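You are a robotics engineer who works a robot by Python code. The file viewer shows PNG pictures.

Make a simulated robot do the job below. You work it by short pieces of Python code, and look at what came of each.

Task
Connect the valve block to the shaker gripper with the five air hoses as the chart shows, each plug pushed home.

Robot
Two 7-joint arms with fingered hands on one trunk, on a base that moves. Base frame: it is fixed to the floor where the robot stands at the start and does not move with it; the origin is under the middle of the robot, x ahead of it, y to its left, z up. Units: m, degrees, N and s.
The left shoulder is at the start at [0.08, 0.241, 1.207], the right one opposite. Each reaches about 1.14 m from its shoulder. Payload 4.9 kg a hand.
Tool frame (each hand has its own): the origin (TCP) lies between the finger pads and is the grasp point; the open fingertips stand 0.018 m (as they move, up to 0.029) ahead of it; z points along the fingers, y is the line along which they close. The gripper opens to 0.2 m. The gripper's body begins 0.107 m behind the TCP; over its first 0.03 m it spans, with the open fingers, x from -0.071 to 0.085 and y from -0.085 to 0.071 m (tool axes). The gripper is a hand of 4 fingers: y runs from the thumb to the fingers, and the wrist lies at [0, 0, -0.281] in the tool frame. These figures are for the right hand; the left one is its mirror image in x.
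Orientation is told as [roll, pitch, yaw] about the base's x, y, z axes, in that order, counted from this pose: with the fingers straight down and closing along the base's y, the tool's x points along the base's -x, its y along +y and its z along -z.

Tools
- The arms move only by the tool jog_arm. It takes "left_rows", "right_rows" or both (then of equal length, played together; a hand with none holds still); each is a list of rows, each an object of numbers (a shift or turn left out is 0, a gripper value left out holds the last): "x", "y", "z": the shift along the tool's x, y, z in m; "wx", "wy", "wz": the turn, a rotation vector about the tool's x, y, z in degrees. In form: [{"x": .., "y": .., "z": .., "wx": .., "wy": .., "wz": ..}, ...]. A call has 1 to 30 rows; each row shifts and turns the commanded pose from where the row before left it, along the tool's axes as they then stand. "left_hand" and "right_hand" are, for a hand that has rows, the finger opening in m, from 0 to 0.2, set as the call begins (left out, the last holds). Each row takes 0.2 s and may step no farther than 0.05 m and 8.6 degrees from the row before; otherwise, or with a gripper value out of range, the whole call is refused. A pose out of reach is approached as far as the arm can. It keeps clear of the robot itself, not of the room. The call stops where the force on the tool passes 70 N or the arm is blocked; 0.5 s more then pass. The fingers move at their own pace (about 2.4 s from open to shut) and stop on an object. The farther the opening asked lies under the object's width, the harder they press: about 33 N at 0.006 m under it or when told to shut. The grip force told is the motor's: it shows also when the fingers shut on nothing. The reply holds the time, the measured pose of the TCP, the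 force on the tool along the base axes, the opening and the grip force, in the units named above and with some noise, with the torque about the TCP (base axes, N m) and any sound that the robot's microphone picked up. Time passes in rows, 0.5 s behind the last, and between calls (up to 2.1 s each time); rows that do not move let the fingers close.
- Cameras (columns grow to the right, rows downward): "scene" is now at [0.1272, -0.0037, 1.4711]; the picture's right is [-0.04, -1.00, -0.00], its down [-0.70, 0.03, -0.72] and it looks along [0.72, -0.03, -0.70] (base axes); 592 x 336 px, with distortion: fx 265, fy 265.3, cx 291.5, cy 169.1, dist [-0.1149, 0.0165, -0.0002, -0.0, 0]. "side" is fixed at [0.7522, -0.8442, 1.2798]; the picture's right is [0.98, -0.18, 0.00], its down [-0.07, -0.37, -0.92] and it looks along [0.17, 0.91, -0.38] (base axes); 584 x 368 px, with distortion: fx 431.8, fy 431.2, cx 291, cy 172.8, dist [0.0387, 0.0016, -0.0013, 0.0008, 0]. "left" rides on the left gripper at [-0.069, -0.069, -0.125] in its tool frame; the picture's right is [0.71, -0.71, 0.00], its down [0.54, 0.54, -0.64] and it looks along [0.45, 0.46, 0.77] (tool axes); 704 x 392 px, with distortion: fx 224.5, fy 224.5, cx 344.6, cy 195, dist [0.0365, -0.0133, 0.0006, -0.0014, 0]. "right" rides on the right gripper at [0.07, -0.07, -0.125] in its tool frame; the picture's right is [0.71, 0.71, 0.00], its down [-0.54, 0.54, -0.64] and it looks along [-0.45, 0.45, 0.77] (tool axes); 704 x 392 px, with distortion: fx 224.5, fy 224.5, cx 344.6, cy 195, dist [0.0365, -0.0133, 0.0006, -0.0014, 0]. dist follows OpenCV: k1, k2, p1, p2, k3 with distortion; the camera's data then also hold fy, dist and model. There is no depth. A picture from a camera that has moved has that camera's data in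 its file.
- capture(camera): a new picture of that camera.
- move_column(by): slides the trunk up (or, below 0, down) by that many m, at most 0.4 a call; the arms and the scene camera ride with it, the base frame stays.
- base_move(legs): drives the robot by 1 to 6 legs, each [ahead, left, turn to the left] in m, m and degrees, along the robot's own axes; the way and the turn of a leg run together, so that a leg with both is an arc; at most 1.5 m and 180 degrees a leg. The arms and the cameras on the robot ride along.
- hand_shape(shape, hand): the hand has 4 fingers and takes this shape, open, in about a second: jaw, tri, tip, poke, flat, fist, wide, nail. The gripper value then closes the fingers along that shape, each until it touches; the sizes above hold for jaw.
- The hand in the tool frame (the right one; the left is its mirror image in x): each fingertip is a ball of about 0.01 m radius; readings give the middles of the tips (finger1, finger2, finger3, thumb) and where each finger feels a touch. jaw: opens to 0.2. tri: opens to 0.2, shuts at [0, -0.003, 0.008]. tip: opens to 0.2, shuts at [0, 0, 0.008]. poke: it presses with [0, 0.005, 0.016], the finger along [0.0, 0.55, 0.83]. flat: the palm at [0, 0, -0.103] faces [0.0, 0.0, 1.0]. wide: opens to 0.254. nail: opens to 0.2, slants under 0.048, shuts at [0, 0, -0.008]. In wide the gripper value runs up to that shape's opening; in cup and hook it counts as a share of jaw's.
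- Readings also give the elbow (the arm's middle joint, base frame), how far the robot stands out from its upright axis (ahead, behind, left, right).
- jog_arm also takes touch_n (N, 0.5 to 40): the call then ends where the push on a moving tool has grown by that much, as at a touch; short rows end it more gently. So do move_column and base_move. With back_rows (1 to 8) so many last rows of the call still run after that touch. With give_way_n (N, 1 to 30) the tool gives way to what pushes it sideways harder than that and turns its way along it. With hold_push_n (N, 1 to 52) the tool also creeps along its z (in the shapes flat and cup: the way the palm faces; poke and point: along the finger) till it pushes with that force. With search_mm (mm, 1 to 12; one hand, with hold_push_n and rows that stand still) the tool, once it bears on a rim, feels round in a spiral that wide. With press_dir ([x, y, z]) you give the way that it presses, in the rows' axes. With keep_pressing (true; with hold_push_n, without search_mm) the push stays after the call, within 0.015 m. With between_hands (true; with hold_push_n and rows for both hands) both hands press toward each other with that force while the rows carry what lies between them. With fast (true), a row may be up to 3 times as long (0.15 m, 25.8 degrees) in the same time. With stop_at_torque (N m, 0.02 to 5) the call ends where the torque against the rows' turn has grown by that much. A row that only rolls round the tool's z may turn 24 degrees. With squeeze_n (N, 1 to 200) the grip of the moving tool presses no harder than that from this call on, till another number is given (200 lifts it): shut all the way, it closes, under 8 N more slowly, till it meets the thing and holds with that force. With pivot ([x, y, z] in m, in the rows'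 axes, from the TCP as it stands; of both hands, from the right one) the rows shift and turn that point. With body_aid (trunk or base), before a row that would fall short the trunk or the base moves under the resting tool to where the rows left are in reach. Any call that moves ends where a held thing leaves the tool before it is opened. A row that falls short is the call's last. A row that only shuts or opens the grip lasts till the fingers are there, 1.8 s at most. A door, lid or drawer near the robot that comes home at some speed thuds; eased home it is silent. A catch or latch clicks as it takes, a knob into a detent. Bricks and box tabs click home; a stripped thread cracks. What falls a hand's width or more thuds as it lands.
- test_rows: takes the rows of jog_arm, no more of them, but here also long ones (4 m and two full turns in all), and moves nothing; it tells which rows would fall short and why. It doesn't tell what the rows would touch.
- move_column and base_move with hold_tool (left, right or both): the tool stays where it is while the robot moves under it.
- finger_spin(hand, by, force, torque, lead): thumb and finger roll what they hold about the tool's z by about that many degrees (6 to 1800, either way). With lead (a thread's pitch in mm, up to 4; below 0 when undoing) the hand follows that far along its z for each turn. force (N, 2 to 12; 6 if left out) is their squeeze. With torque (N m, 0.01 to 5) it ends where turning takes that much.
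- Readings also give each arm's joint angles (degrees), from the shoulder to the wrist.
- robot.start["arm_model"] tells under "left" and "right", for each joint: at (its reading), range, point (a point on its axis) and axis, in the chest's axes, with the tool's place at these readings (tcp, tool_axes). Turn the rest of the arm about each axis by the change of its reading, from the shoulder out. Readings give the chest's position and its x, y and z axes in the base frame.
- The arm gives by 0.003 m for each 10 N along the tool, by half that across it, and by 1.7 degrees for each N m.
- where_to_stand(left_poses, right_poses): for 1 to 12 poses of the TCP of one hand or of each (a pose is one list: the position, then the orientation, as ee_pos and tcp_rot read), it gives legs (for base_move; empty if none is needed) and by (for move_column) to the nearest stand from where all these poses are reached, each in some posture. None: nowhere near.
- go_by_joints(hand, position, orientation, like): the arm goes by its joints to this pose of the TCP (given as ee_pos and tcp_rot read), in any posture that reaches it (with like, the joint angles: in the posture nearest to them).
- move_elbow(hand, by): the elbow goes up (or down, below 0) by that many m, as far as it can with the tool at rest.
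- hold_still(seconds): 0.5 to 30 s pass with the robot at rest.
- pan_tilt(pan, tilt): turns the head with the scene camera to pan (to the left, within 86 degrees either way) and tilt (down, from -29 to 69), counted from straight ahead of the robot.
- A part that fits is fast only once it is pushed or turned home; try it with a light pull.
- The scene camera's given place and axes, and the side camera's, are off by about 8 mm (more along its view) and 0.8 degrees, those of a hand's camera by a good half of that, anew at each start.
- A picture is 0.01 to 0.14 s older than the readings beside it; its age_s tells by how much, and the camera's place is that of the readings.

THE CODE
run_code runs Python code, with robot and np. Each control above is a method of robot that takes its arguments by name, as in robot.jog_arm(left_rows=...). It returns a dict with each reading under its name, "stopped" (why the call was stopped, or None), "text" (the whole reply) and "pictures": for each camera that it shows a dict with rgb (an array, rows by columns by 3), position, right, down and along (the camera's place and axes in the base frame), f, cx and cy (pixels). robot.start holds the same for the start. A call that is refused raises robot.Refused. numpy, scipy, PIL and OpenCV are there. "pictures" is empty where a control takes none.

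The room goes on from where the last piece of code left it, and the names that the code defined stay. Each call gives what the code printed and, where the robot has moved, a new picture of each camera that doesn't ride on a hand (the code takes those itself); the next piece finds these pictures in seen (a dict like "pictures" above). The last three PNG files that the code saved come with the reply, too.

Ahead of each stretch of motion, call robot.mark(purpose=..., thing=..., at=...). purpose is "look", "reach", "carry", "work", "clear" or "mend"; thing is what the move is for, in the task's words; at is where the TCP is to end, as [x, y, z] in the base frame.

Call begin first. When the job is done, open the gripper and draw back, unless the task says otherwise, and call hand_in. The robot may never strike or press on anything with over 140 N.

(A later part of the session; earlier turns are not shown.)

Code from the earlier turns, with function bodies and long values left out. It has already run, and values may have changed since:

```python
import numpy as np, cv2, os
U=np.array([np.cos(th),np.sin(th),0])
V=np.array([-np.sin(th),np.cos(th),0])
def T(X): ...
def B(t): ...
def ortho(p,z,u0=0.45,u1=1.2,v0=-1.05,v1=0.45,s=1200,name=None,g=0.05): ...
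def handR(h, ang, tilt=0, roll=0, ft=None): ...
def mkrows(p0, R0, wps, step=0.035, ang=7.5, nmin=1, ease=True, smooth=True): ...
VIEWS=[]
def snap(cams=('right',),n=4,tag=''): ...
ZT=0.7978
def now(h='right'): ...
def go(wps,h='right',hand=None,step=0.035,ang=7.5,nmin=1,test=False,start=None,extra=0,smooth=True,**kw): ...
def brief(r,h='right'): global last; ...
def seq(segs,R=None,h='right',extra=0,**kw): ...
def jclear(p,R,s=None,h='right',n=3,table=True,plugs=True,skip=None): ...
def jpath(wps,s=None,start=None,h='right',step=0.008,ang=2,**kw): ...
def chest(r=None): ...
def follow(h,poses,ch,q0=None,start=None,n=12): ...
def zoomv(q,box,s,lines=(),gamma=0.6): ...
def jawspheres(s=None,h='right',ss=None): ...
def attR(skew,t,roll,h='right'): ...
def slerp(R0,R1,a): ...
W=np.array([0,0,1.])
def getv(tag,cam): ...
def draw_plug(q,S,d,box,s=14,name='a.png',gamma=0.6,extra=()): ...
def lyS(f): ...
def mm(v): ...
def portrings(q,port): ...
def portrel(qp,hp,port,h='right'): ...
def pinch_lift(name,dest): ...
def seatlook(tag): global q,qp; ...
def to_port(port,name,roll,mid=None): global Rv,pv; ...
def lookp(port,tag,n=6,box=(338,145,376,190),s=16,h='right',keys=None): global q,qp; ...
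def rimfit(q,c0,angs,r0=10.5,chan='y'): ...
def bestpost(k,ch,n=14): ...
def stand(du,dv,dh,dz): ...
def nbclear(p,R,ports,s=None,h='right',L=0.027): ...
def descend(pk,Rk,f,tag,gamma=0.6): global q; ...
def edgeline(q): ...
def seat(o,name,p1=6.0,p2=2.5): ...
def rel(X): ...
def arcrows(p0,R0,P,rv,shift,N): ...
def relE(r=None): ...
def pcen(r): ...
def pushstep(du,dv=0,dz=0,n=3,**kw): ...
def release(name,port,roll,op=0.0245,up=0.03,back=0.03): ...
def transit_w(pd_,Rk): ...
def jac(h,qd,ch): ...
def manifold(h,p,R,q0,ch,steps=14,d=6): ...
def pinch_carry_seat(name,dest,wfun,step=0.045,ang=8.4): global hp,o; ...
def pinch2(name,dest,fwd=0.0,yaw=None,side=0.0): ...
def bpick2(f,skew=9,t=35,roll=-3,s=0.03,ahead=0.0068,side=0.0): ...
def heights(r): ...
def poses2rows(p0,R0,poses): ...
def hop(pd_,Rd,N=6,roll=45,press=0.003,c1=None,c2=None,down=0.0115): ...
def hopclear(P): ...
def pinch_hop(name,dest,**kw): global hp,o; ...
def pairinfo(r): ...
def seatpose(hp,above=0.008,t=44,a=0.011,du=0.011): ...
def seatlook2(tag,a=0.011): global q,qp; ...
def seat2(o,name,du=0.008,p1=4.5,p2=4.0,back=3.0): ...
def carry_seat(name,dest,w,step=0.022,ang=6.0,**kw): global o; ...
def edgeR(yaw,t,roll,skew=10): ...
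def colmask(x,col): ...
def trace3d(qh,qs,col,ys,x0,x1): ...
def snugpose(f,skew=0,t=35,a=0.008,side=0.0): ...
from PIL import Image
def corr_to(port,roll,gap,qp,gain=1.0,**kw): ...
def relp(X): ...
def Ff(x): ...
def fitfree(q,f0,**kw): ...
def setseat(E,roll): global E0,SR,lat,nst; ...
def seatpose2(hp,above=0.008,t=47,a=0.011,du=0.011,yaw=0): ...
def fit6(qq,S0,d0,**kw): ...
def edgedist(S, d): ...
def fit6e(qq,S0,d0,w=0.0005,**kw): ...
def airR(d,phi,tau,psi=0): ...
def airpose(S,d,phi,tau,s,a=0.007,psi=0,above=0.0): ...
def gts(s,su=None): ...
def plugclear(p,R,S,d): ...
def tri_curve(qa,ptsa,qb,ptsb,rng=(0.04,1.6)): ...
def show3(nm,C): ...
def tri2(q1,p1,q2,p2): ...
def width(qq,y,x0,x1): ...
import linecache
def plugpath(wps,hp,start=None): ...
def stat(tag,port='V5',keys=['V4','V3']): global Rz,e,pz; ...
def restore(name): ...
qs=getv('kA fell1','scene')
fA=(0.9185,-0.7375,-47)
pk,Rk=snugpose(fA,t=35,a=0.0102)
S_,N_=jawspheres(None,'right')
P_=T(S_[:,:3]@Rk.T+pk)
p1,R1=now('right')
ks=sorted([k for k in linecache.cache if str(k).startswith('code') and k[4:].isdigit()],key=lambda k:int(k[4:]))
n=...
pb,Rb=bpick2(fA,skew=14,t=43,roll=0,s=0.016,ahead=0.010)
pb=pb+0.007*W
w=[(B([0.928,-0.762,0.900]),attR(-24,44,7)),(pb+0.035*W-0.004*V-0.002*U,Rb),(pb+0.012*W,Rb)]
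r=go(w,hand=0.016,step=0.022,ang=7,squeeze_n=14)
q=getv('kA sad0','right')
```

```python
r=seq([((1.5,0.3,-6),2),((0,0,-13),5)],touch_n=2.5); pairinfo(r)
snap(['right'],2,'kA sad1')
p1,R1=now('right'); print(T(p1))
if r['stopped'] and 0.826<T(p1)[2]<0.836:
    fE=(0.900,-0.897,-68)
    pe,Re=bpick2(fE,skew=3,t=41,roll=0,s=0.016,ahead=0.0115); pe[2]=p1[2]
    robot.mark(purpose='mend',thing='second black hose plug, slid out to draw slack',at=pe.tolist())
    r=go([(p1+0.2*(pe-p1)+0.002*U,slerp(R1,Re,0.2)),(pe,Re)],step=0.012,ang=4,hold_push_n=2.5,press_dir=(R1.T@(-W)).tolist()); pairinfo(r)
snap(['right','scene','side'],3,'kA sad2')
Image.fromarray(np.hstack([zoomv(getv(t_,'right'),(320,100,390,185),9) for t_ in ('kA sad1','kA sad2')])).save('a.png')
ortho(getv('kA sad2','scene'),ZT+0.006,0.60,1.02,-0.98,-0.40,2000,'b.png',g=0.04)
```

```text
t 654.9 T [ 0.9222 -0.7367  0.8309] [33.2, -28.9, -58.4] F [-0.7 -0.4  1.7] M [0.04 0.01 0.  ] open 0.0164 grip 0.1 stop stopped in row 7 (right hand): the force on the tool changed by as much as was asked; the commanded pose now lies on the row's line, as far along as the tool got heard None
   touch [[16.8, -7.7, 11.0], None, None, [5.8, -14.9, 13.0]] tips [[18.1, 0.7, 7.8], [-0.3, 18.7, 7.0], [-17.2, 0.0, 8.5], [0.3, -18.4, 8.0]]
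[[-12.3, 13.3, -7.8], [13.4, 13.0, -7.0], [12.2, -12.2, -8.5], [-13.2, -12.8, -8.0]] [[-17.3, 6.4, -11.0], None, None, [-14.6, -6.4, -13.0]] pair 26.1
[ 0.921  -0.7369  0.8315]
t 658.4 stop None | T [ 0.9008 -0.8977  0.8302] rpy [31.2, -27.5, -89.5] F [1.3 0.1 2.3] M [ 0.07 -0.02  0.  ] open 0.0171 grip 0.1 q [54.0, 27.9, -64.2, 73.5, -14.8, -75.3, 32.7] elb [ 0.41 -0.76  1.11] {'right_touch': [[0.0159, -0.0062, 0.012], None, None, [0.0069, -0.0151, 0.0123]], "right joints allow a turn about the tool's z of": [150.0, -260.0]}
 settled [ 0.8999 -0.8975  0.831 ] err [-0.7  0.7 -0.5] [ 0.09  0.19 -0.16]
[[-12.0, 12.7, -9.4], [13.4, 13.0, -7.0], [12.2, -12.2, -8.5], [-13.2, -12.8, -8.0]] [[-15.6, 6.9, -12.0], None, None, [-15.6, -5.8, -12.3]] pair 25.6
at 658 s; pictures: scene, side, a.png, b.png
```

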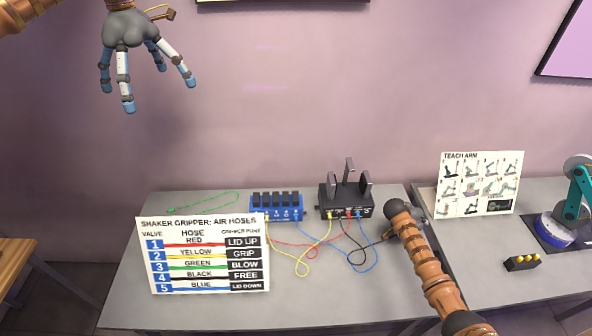

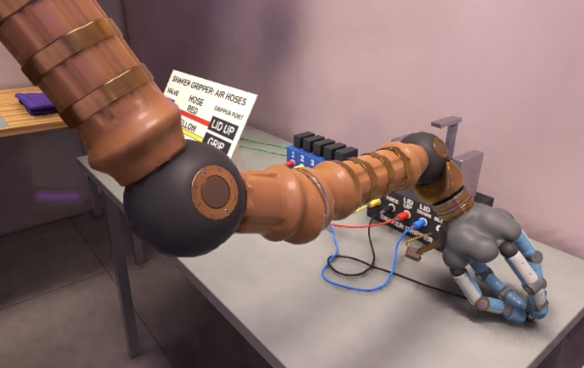

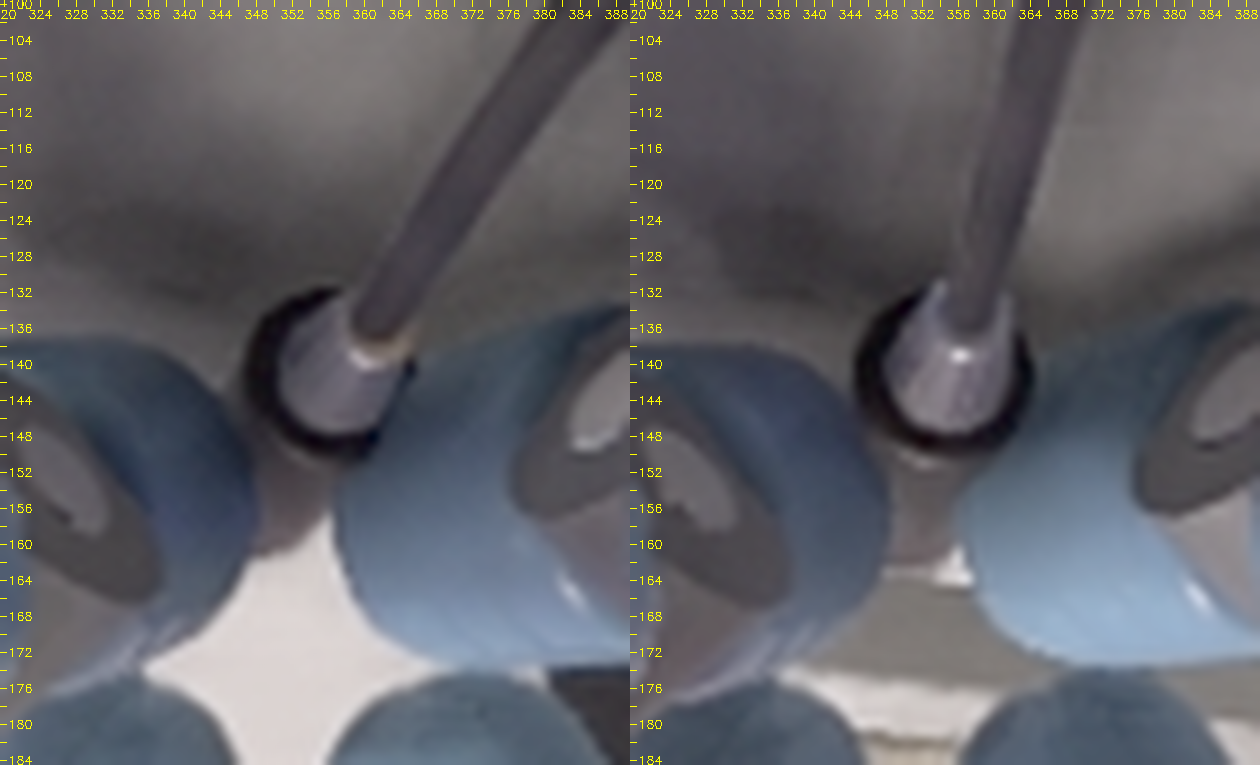

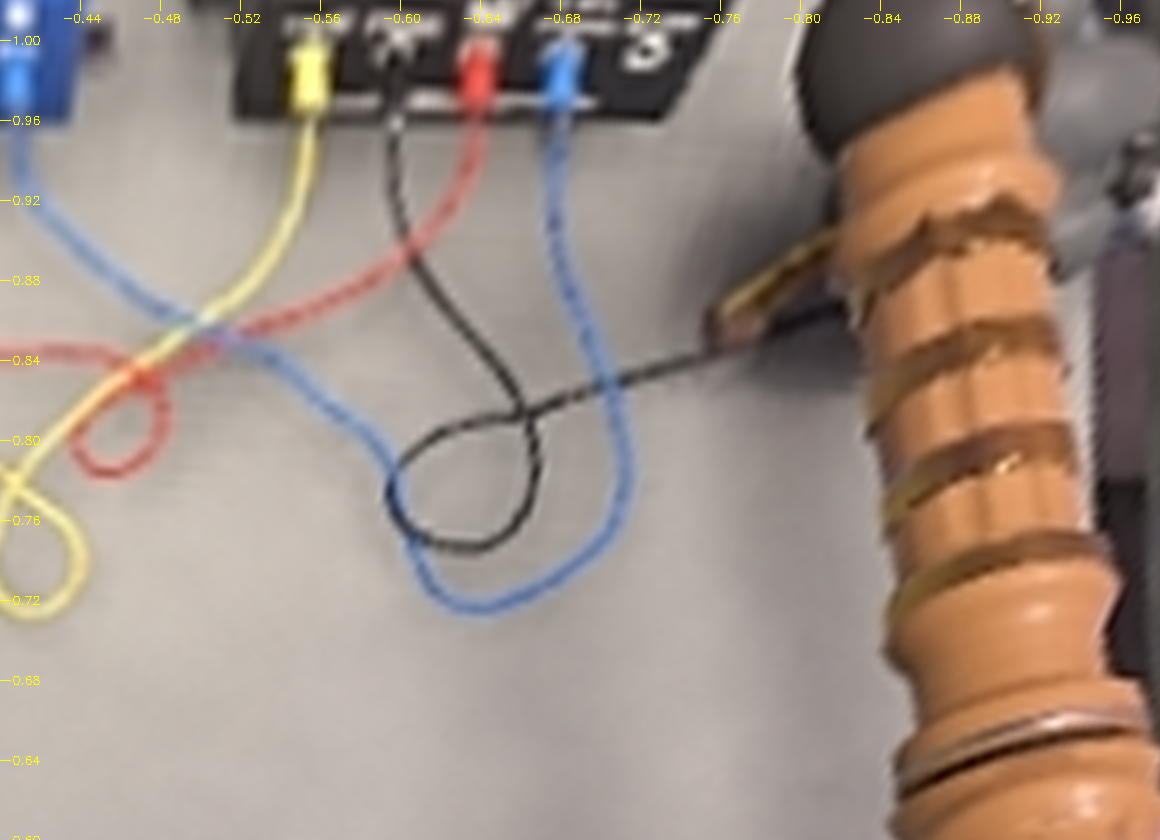

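```python
snap(['scene','side'],12,'kA knot')
Image.fromarray(zoomv(getv('kA knot','side'),(312,222,412,298),14,gamma=0.8)).save('a.png')
Image.fromarray(zoomv(getv('kA knot','scene'),(330,228,388,280),20,gamma=0.8)).save('b.png')
Image.fromarray(np.vstack([zoomv(getv(t_,'side'),(255,228,375,280),10,gamma=0.8) for t_ in ('V5 done','kA over1') if any(v['tag']==t_ and v['cam']=='side' for v in VIEWS)]+[zoomv(getv('res1','side'),(255,228,375,280),10,gamma=0.8)])).save('c.png')
```

```text
at 658 s; pictures: a.png, b.png, c.png
```

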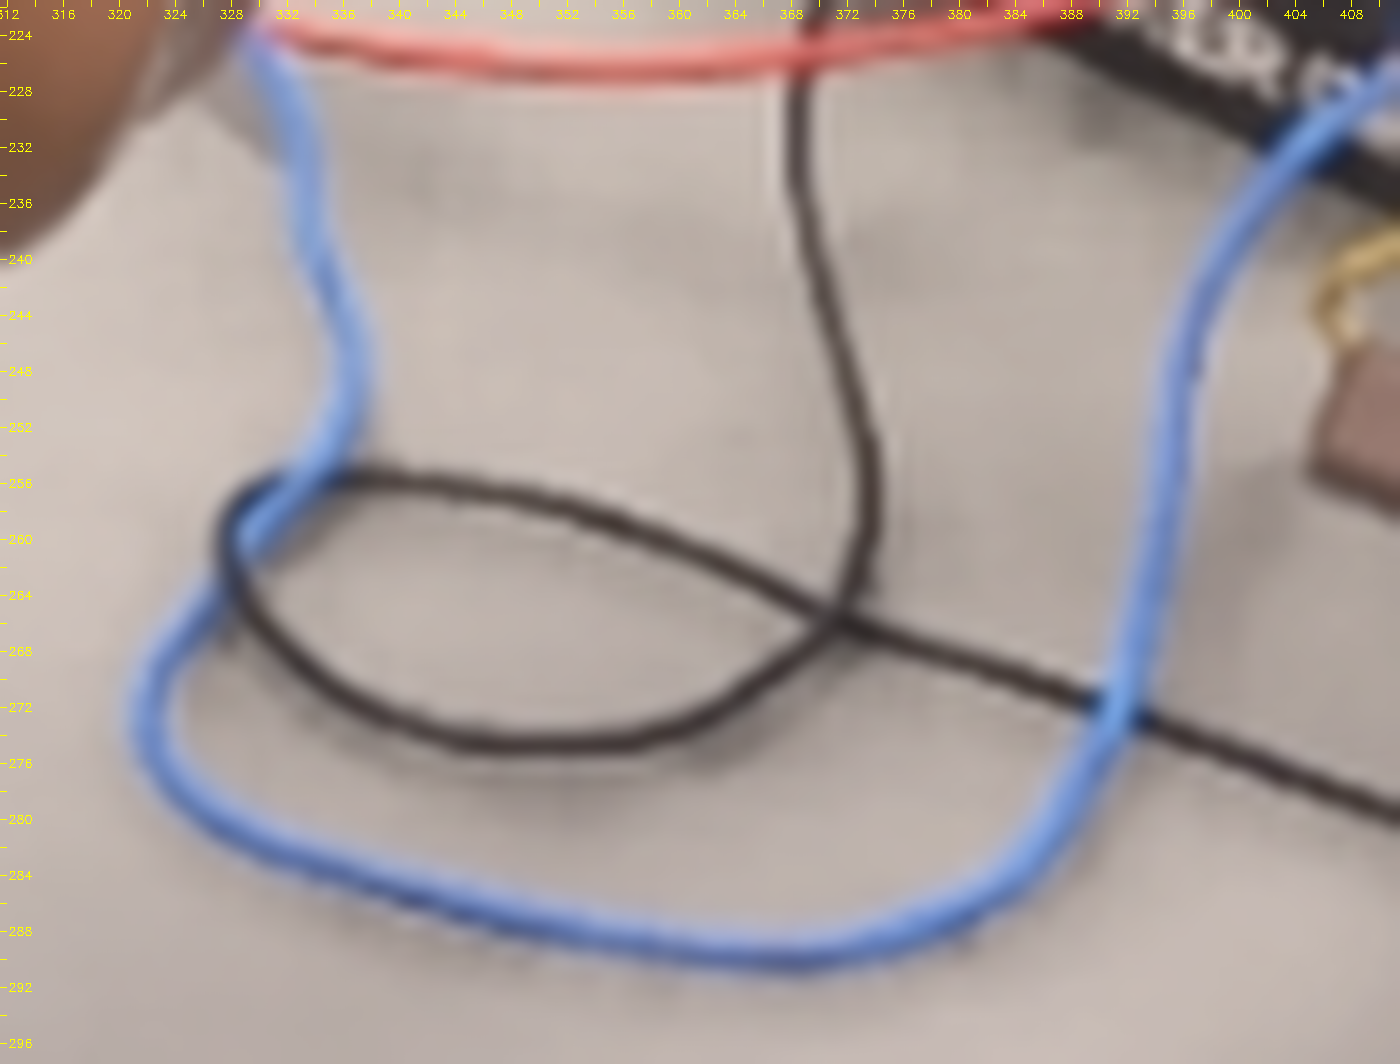

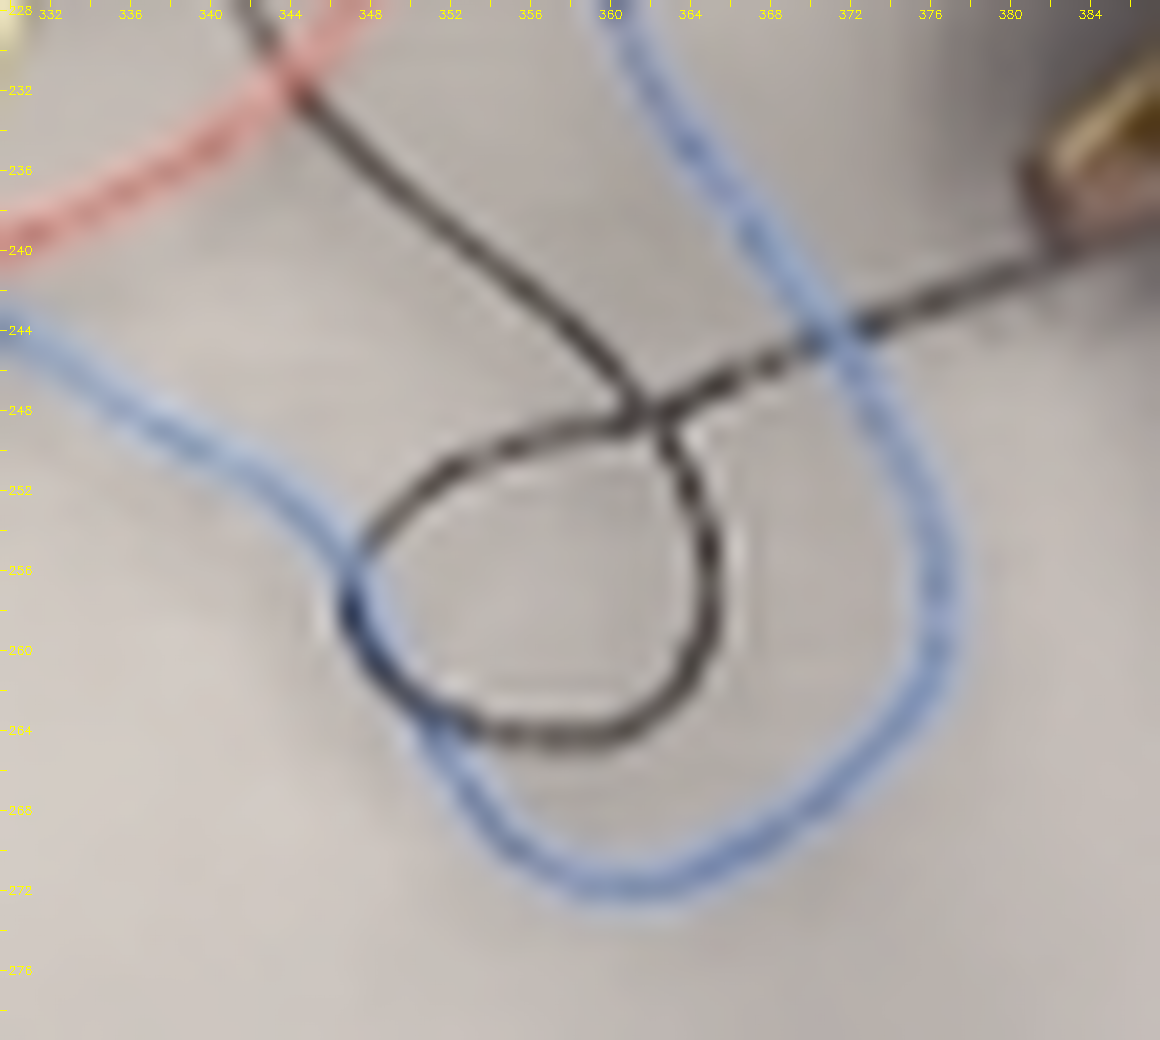

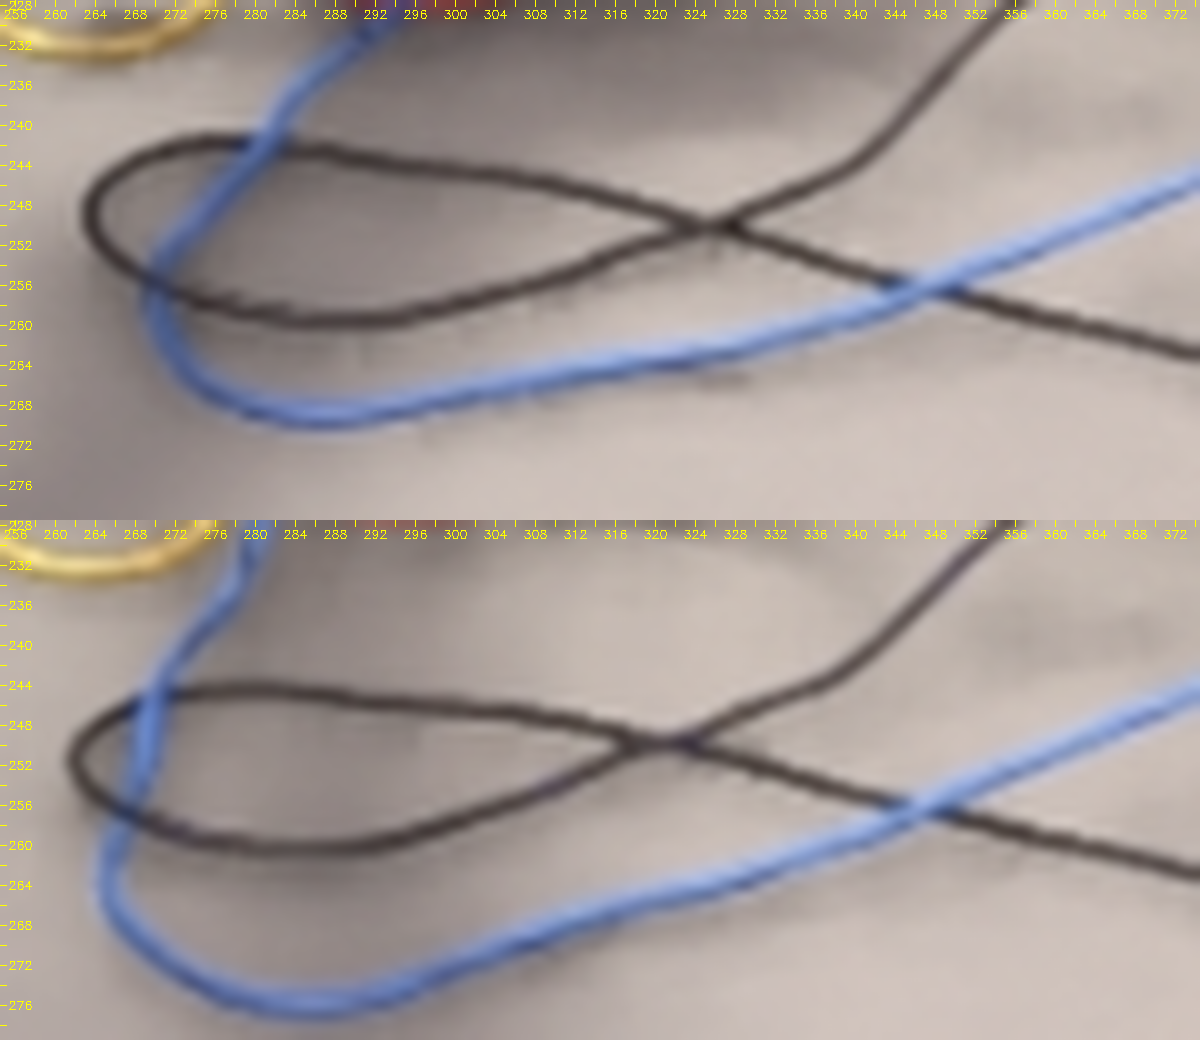

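```python
p1,R1=now('right')
pm_,Rm_=bpick2((0.916,-0.872,-38),skew=3,t=39,roll=0,s=0.016,ahead=0.0115); pm_[2]=p1[2]
fE=(0.912,-0.822,-3)
pe,Re=bpick2(fE,skew=3,t=36,roll=0,s=0.016,ahead=0.0115); pe[2]=p1[2]
GT=gts(12.7); print(jpath([(pm_,Rm_),(pe,Re)],None)); go([(pm_,Rm_),(pe,Re)],test=True)
robot.mark(purpose='mend',thing='second black hose plug, turned to point ahead with slack behind it',at=pe.tolist())
r=go([(pm_,Rm_),(pe,Re)],step=0.008,ang=5,hold_push_n=2.5,press_dir=(R1.T@(-W)).tolist()); pairinfo(r)
snap(['right','scene','side'],3,'kA sad3'); q=getv('kA sad3','right')
Image.fromarray(zoomv(q,(320,100,390,185),10)).save('a.png')
ortho(getv('kA sad3','scene'),ZT+0.006,0.60,1.02,-0.98,-0.40,2000,'b.png',g=0.04)
Image.fromarray(cv2.resize(q['rgb'],None,fx=2,fy=2,interpolation=cv2.INTER_CUBIC)).save('c.png')
```

```text
[(6.1, 'table', 'LL2', 0.03), (45.5, 'base', 'UL0', 1.0), (88.9, 'jawR', 'UL0', 1.0), (101.4, 'plugG4', 'UL0', 1.0), (107.5, 'padR', 'UL0', 1.0)]
10 every row is in reach
right fingertips at the last pose, as now bent (base frame): [[1.186, -0.279, 0.814], [1.203, -0.269, 0.83], [1.215, -0.292, 0.83], [1.197, -0.302, 0.815]]
t 661.9 stop None | T [ 0.9155 -0.823   0.8291] rpy [27.1, -24.7, -22.7] F [ 0.1 -1.   1.9] M [-0.01 -0.    0.01] open 0.0168 grip 0.1 q [78.8, 32.5, -85.5, 83.3, 29.1, -50.6, -39.7] elb [ 0.33 -0.83  1.11] {'right_touch': [[0.0163, -0.0074, 0.0107], None, None, [0.0056, -0.0149, 0.0128]], "right joints allow a turn about the tool's z of": [240.0, -240.0]}
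 settled [ 0.9145 -0.8223  0.8303] err [ 0.  -0.3 -0.7] [-0.12 -0.08 -0.12]
[[-12.8, 13.1, -7.5], [13.4, 13.0, -7.0], [12.2, -12.2, -8.5], [-13.2, -12.8, -8.0]] [[-16.8, 6.3, -10.7], None, None, [-14.5, -6.6, -12.8]] pair 25.9
at 662 s; pictures: scene, side, a.png, b.png, c.png
```

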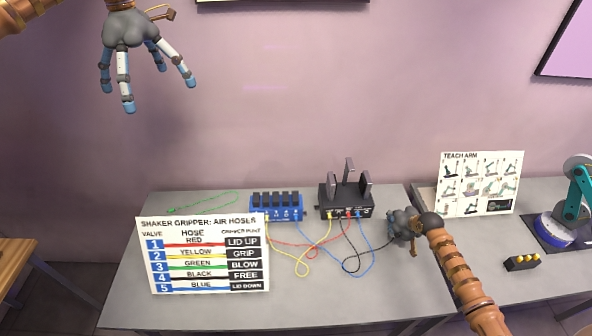

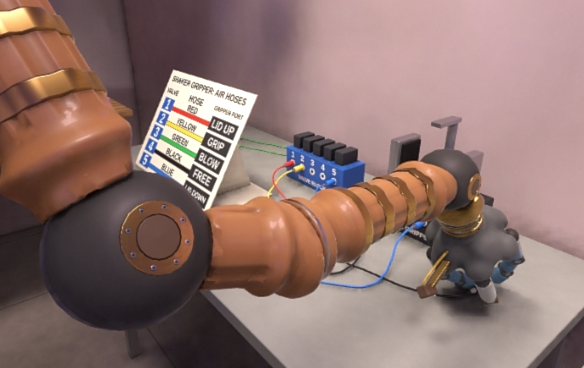

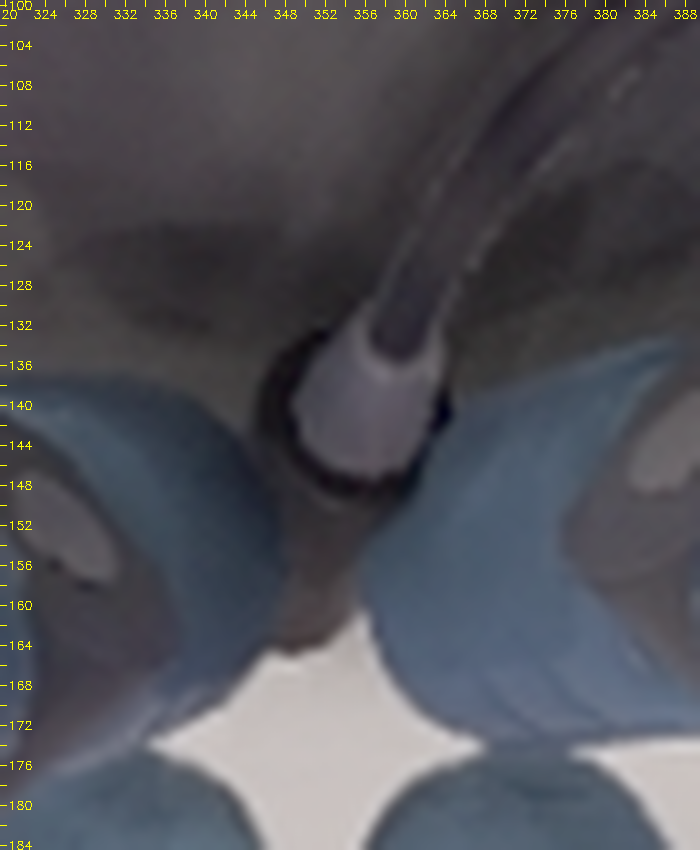

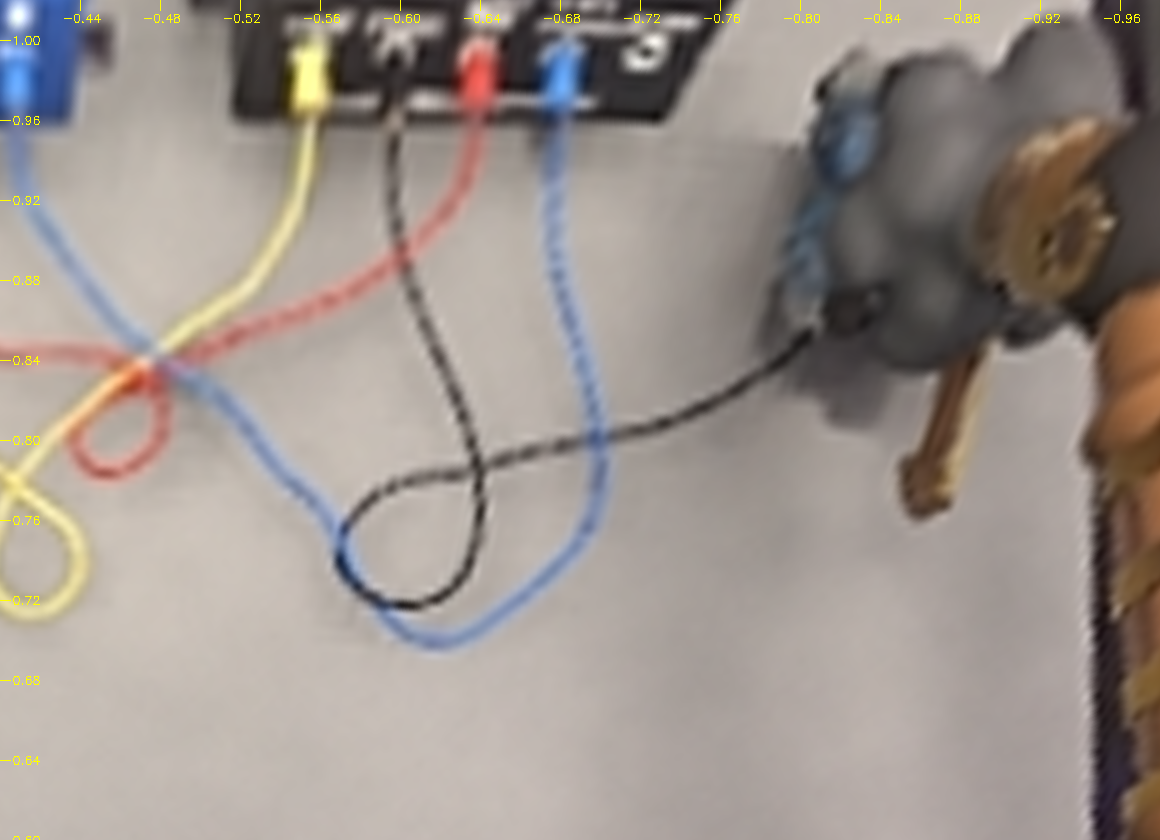

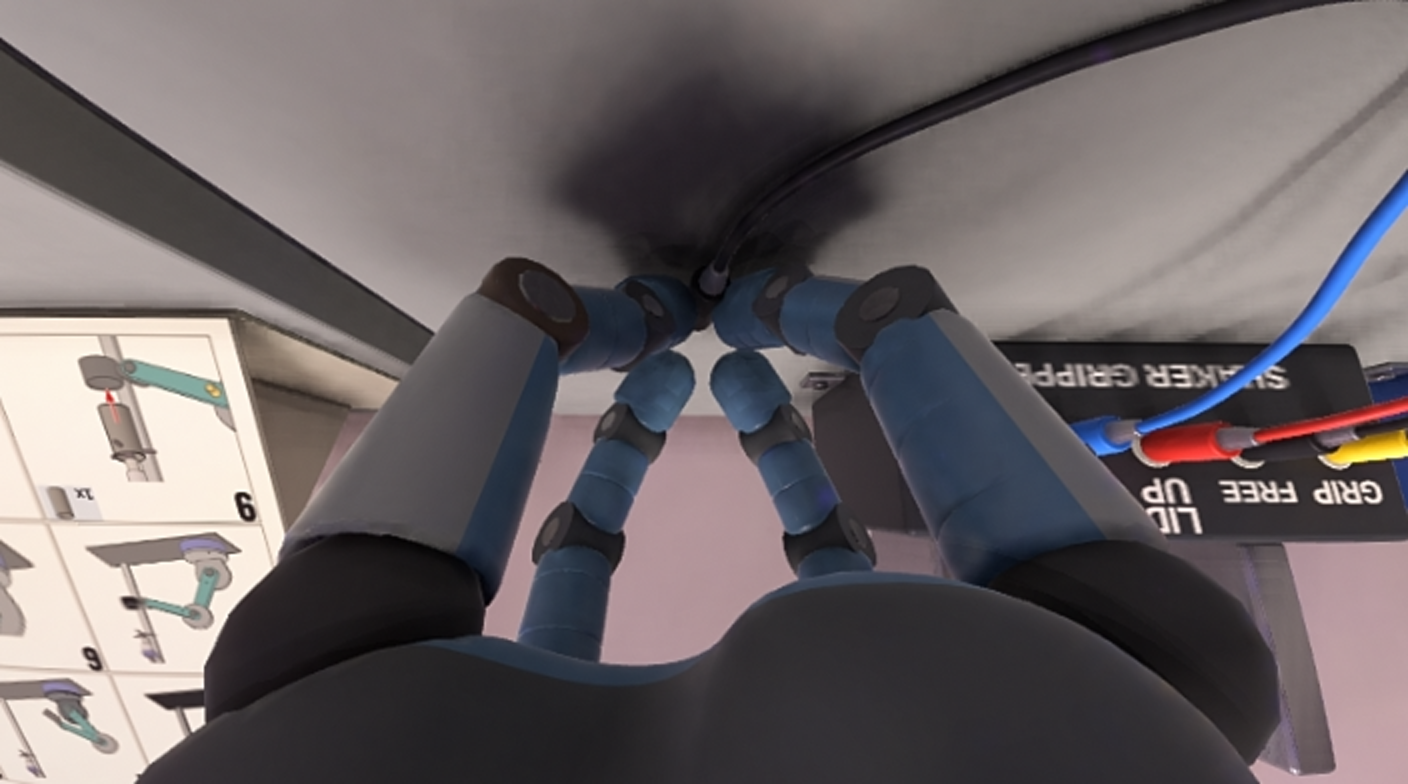

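```python
p1,R1=now('right')
fE=(0.995,-0.842,-22)
pe,Re=bpick2(fE,skew=5,t=35,roll=0,s=0.016,ahead=0.0115); pe[2]=p1[2]
GT=gts(14.7); print(jpath([(pe,Re)],None),jclear(*snugpose(fE),None)); go([(pe,Re)],test=True)
for o_ in follow('right',[(pe,Re)],chest(last)): print(o_)
robot.mark(purpose='mend',thing='second black hose plug, slid ahead to draw slack',at=pe.tolist())
r=go([(pe,Re)],step=0.012,ang=5,hold_push_n=2.5,press_dir=(R1.T@(-W)).tolist()); pairinfo(r)
snap(['right','scene','side'],3,'kA sad4'); q=getv('kA sad4','right')
Image.fromarray(zoomv(q,(320,100,390,185),10)).save('a.png')
ortho(getv('kA sad4','scene'),ZT+0.006,0.60,1.06,-0.98,-0.40,2000,'b.png',g=0.04)
```

```text
[(4.6, 'table', 'LL2', 0.09), (34.8, 'base', 'palm', 1.0), (60.5, 'jawR', 'palm', 1.0), (79.8, 'padR', 'palm', 1.0), (95.7, 'plugG4', 'LL0', 0.91)] [(-0.2, 'table', 'LL2'), (25.6, 'base', 'palm'), (54.5, 'jawR', 'palm')]
3 every row is in reach
right fingertips at the last pose, as now bent (base frame): [[1.27, -0.255, 0.816], [1.291, -0.25, 0.83], [1.296, -0.275, 0.83], [1.276, -0.28, 0.816]]
(np.float64(0.0), 31, [56, 38, -71, 67, 19, -51, -16], [(143, 'jawR', 'fore'), (158, 'padR', 'fore')], array([ 0.44, -0.81,  1.15]))
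t 664.2 stop None | T [ 0.9992 -0.8423  0.8301] rpy [26.1, -24.0, -38.9] F [-0.3  1.3  3.5] M [-0.    0.01 -0.03] open 0.0167 grip 0.0 q [56.7, 37.1, -70.8, 68.1, 19.0, -51.5, -16.6] elb [ 0.43 -0.81  1.14] {'right_touch': [[0.0158, -0.0077, 0.0116], None, None, [0.006, -0.0157, 0.013]], "right joints allow a turn about the tool's z of": [220.0, -230.0]}
 settled [ 0.9969 -0.8432  0.8282] err [-0.7 -0.5 -2.1] [0.06 0.21 0.29]
[[-12.9, 12.8, -8.5], [13.4, 13.0, -7.0], [12.2, -12.2, -8.5], [-13.2, -12.8, -8.0]] [[-16.6, 5.7, -11.6], None, None, [-15.3, -6.9, -13.0]] pair 25.6
at 664 s; pictures: scene, side, a.png, b.png
```

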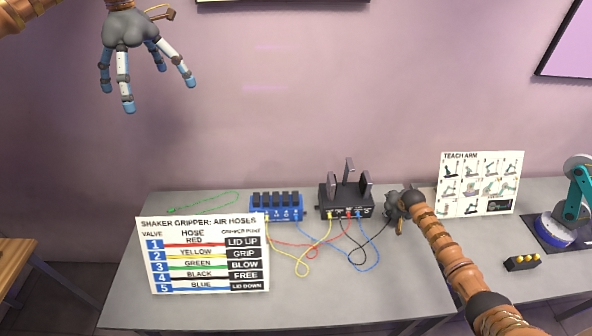

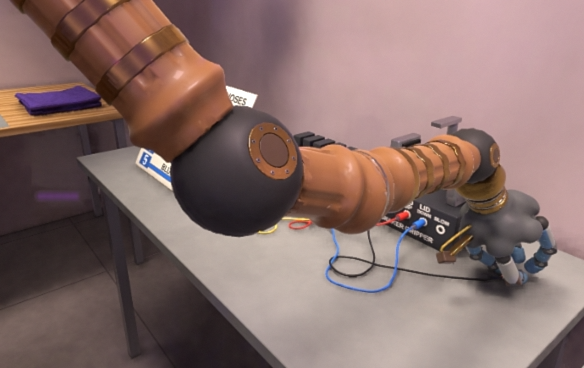

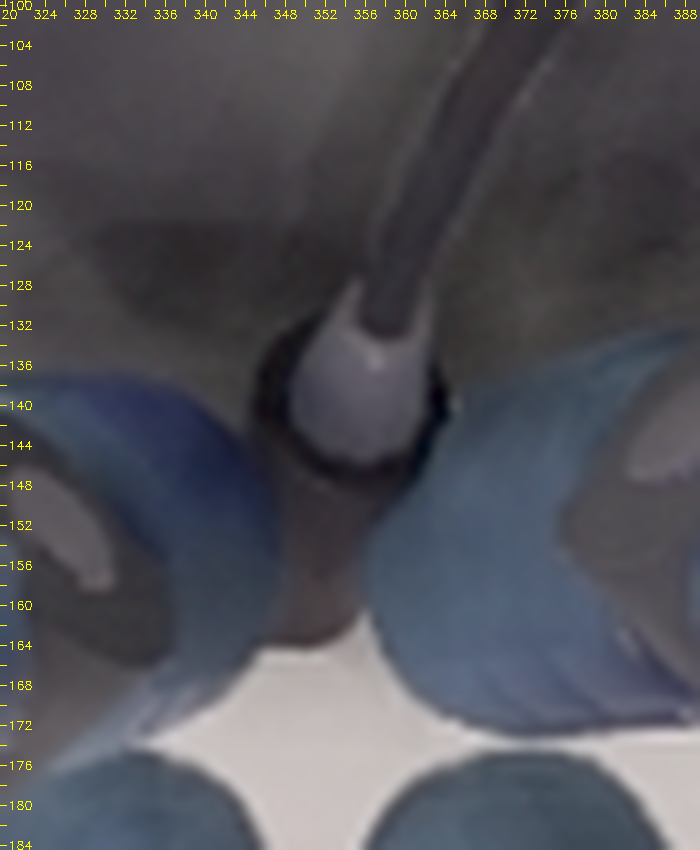

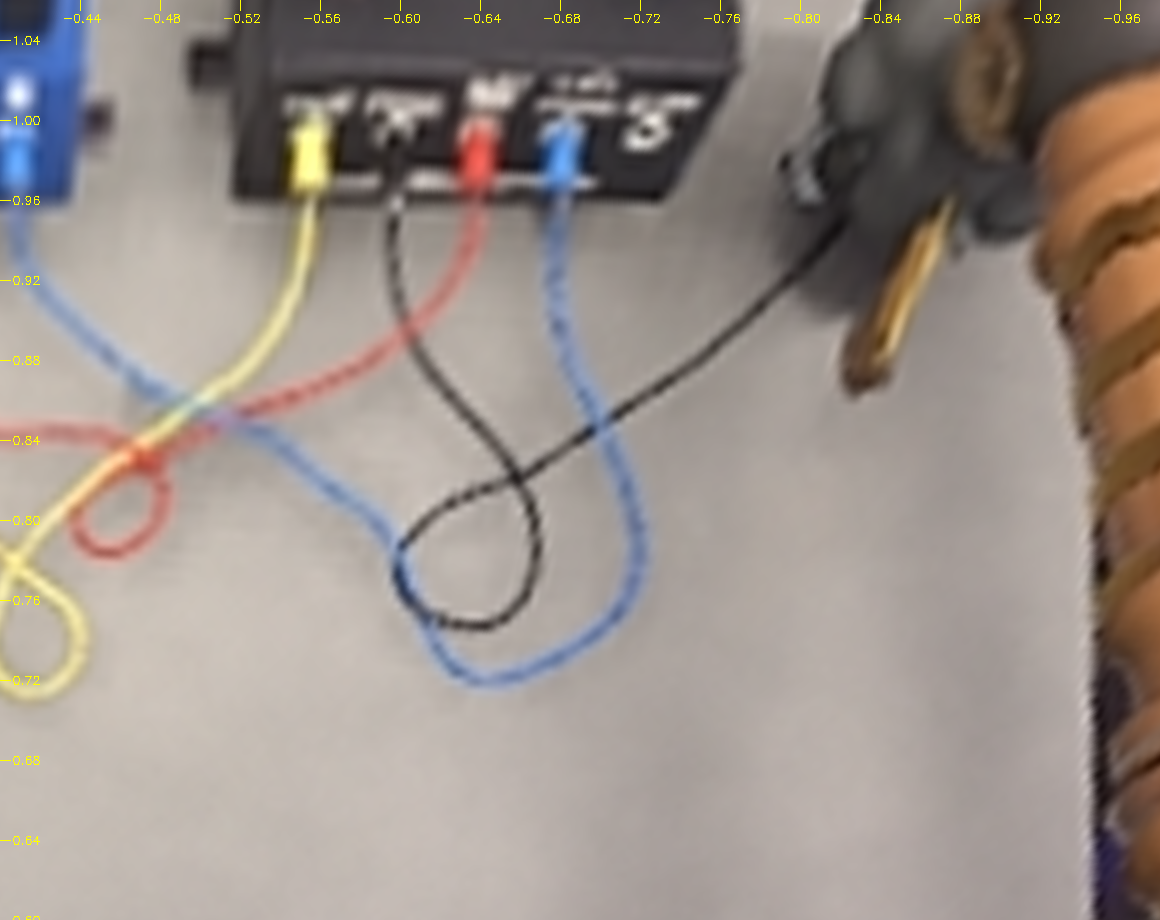

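```python
robot.mark(purpose='reach',thing='second black hose plug',at=(now('right')[0]-0.004*W).tolist())
r=seq([((0,0,2),2)],right_hand=0.023,squeeze_n=14,extra=1); pairinfo(r)
snap(['right'],4,'kA over3'); q=getv('kA over3','right')
Image.fromarray(zoomv(q,(325,105,385,175),13)).save('a.png'); print(T(now('right')[0]))
```

```text
t 665.7 T [ 0.9996 -0.8422  0.8316] [26.1, -24.0, -38.9] F [0.3 0.3 1.8] M [ 0.   -0.01  0.02] open 0.0234 grip 0.0 stop None heard None
   touch [[7.9, -1.3, 9.1], None, None, None] tips [[12.2, -0.4, 2.9], [-0.6, 11.8, 4.0], [-12.1, -0.4, 4.8], [0.2, -15.6, 5.0]]
[[-8.9, 8.3, -2.9], [8.8, 7.9, -4.0], [8.3, -8.8, -4.8], [-11.2, -10.9, -5.0]] [[-6.5, 4.7, -9.1], None, None, None] pair 19.5
[ 0.9976 -0.8437  0.831 ]
at 666 s; pictures: scene, side, a.png
```

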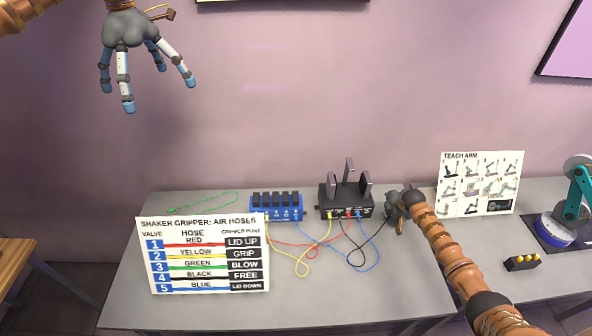

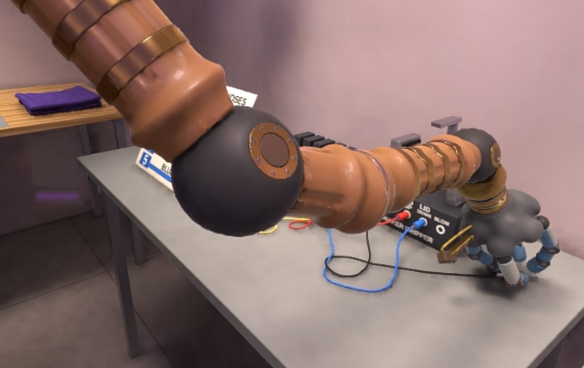

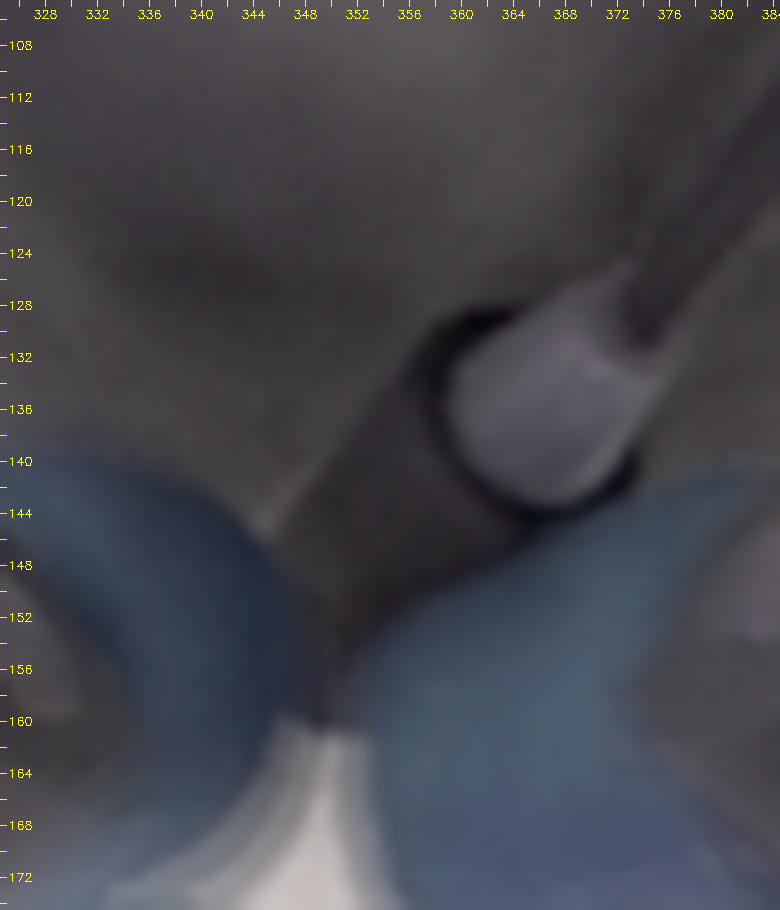

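```python
rr=robot.capture(camera='right'); print(rr['text'][:900])
ims=[robot.capture(camera='right')['pictures']['right'] for i in range(2)]
print([i_.get('age_s') for i_ in ims])
snap(['right'],3,'kA over4'); q=getv('kA over4','right')
Image.fromarray(zoomv(q,(315,105,395,195),11)).save('a.png')
Image.fromarray(cv2.resize(q['rgb'],None,fx=2,fy=2,interpolation=cv2.INTER_CUBIC)).save('c.png')
print(r['text'])
```

```text
taken
[0.042, 0.042]
time_s: 665.7
left_ee_pos: [0.8257, 0.424, 1.4589]
left_tcp_rot: [0.0, 0.1, 28.6]
left_force: [-0.3, -0.1, -0.1]
left_moment: [-0.02, 0.03, 0.0]
left_opening: 0.1999
left_gripper_force: 0.1
left_shape: jaw
left_fingertips: [[-0.1101, 0.0001, 0.0074], [-0.0005, 0.1102, 0.0073], [0.1102, -0.0002, 0.0078], [0.0007, -0.1093, 0.0078]]
left_joint angles: [46.1, 106.4, -78.0, 76.2, -76.6, 105.0, -56.4]
left_elbow: [0.4236, 0.4158, 1.6261]
right_ee_pos: [1.2799, -0.2654, 0.8316]
right_tcp_rot: [26.1, -24.0, -38.9]
right_force: [0.1, 0.4, 1.8]
right_moment: [0.01, -0.01, 0.02]
right_opening: 0.0234
right_gripper_force: 0.0
right_shape: jaw
right_fingertips: [[0.0122, -0.0004, 0.0029], [-0.0006, 0.0118, 0.004], [-0.0121, -0.0004, 0.0048], [0.0002, -0.0156, 0.005]]
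right_touch: [[0.0079, -0.0013, 0.0091], -, -, -]
right_joint angles: [56.7, 37.2, -70.7, 68.1, 19.0, -51.5, -16.7]
right_elbow: [0.7677, -0.5067, 1.1449]
right joints allow a turn about the tool's z of: [220.0, -230.0]
trunk travel left (down, up): [-0.51, 0.33]
robot x, y, heading: [0.314, -0.2329, 28.6]
stands out: [0.885, 0.3, 0.599, 0.547]
chest position: [0.3223, -0.2315, 1.4915]
chest axes: [[0.878, 0.4786, -0.0047], [-0.4786, 0.878, 0.0], [0.0042, 0.0023, 1.0]]
head pan, tilt: [-2.1, 43.8]
at 666 s; pictures: a.png, c.png
```

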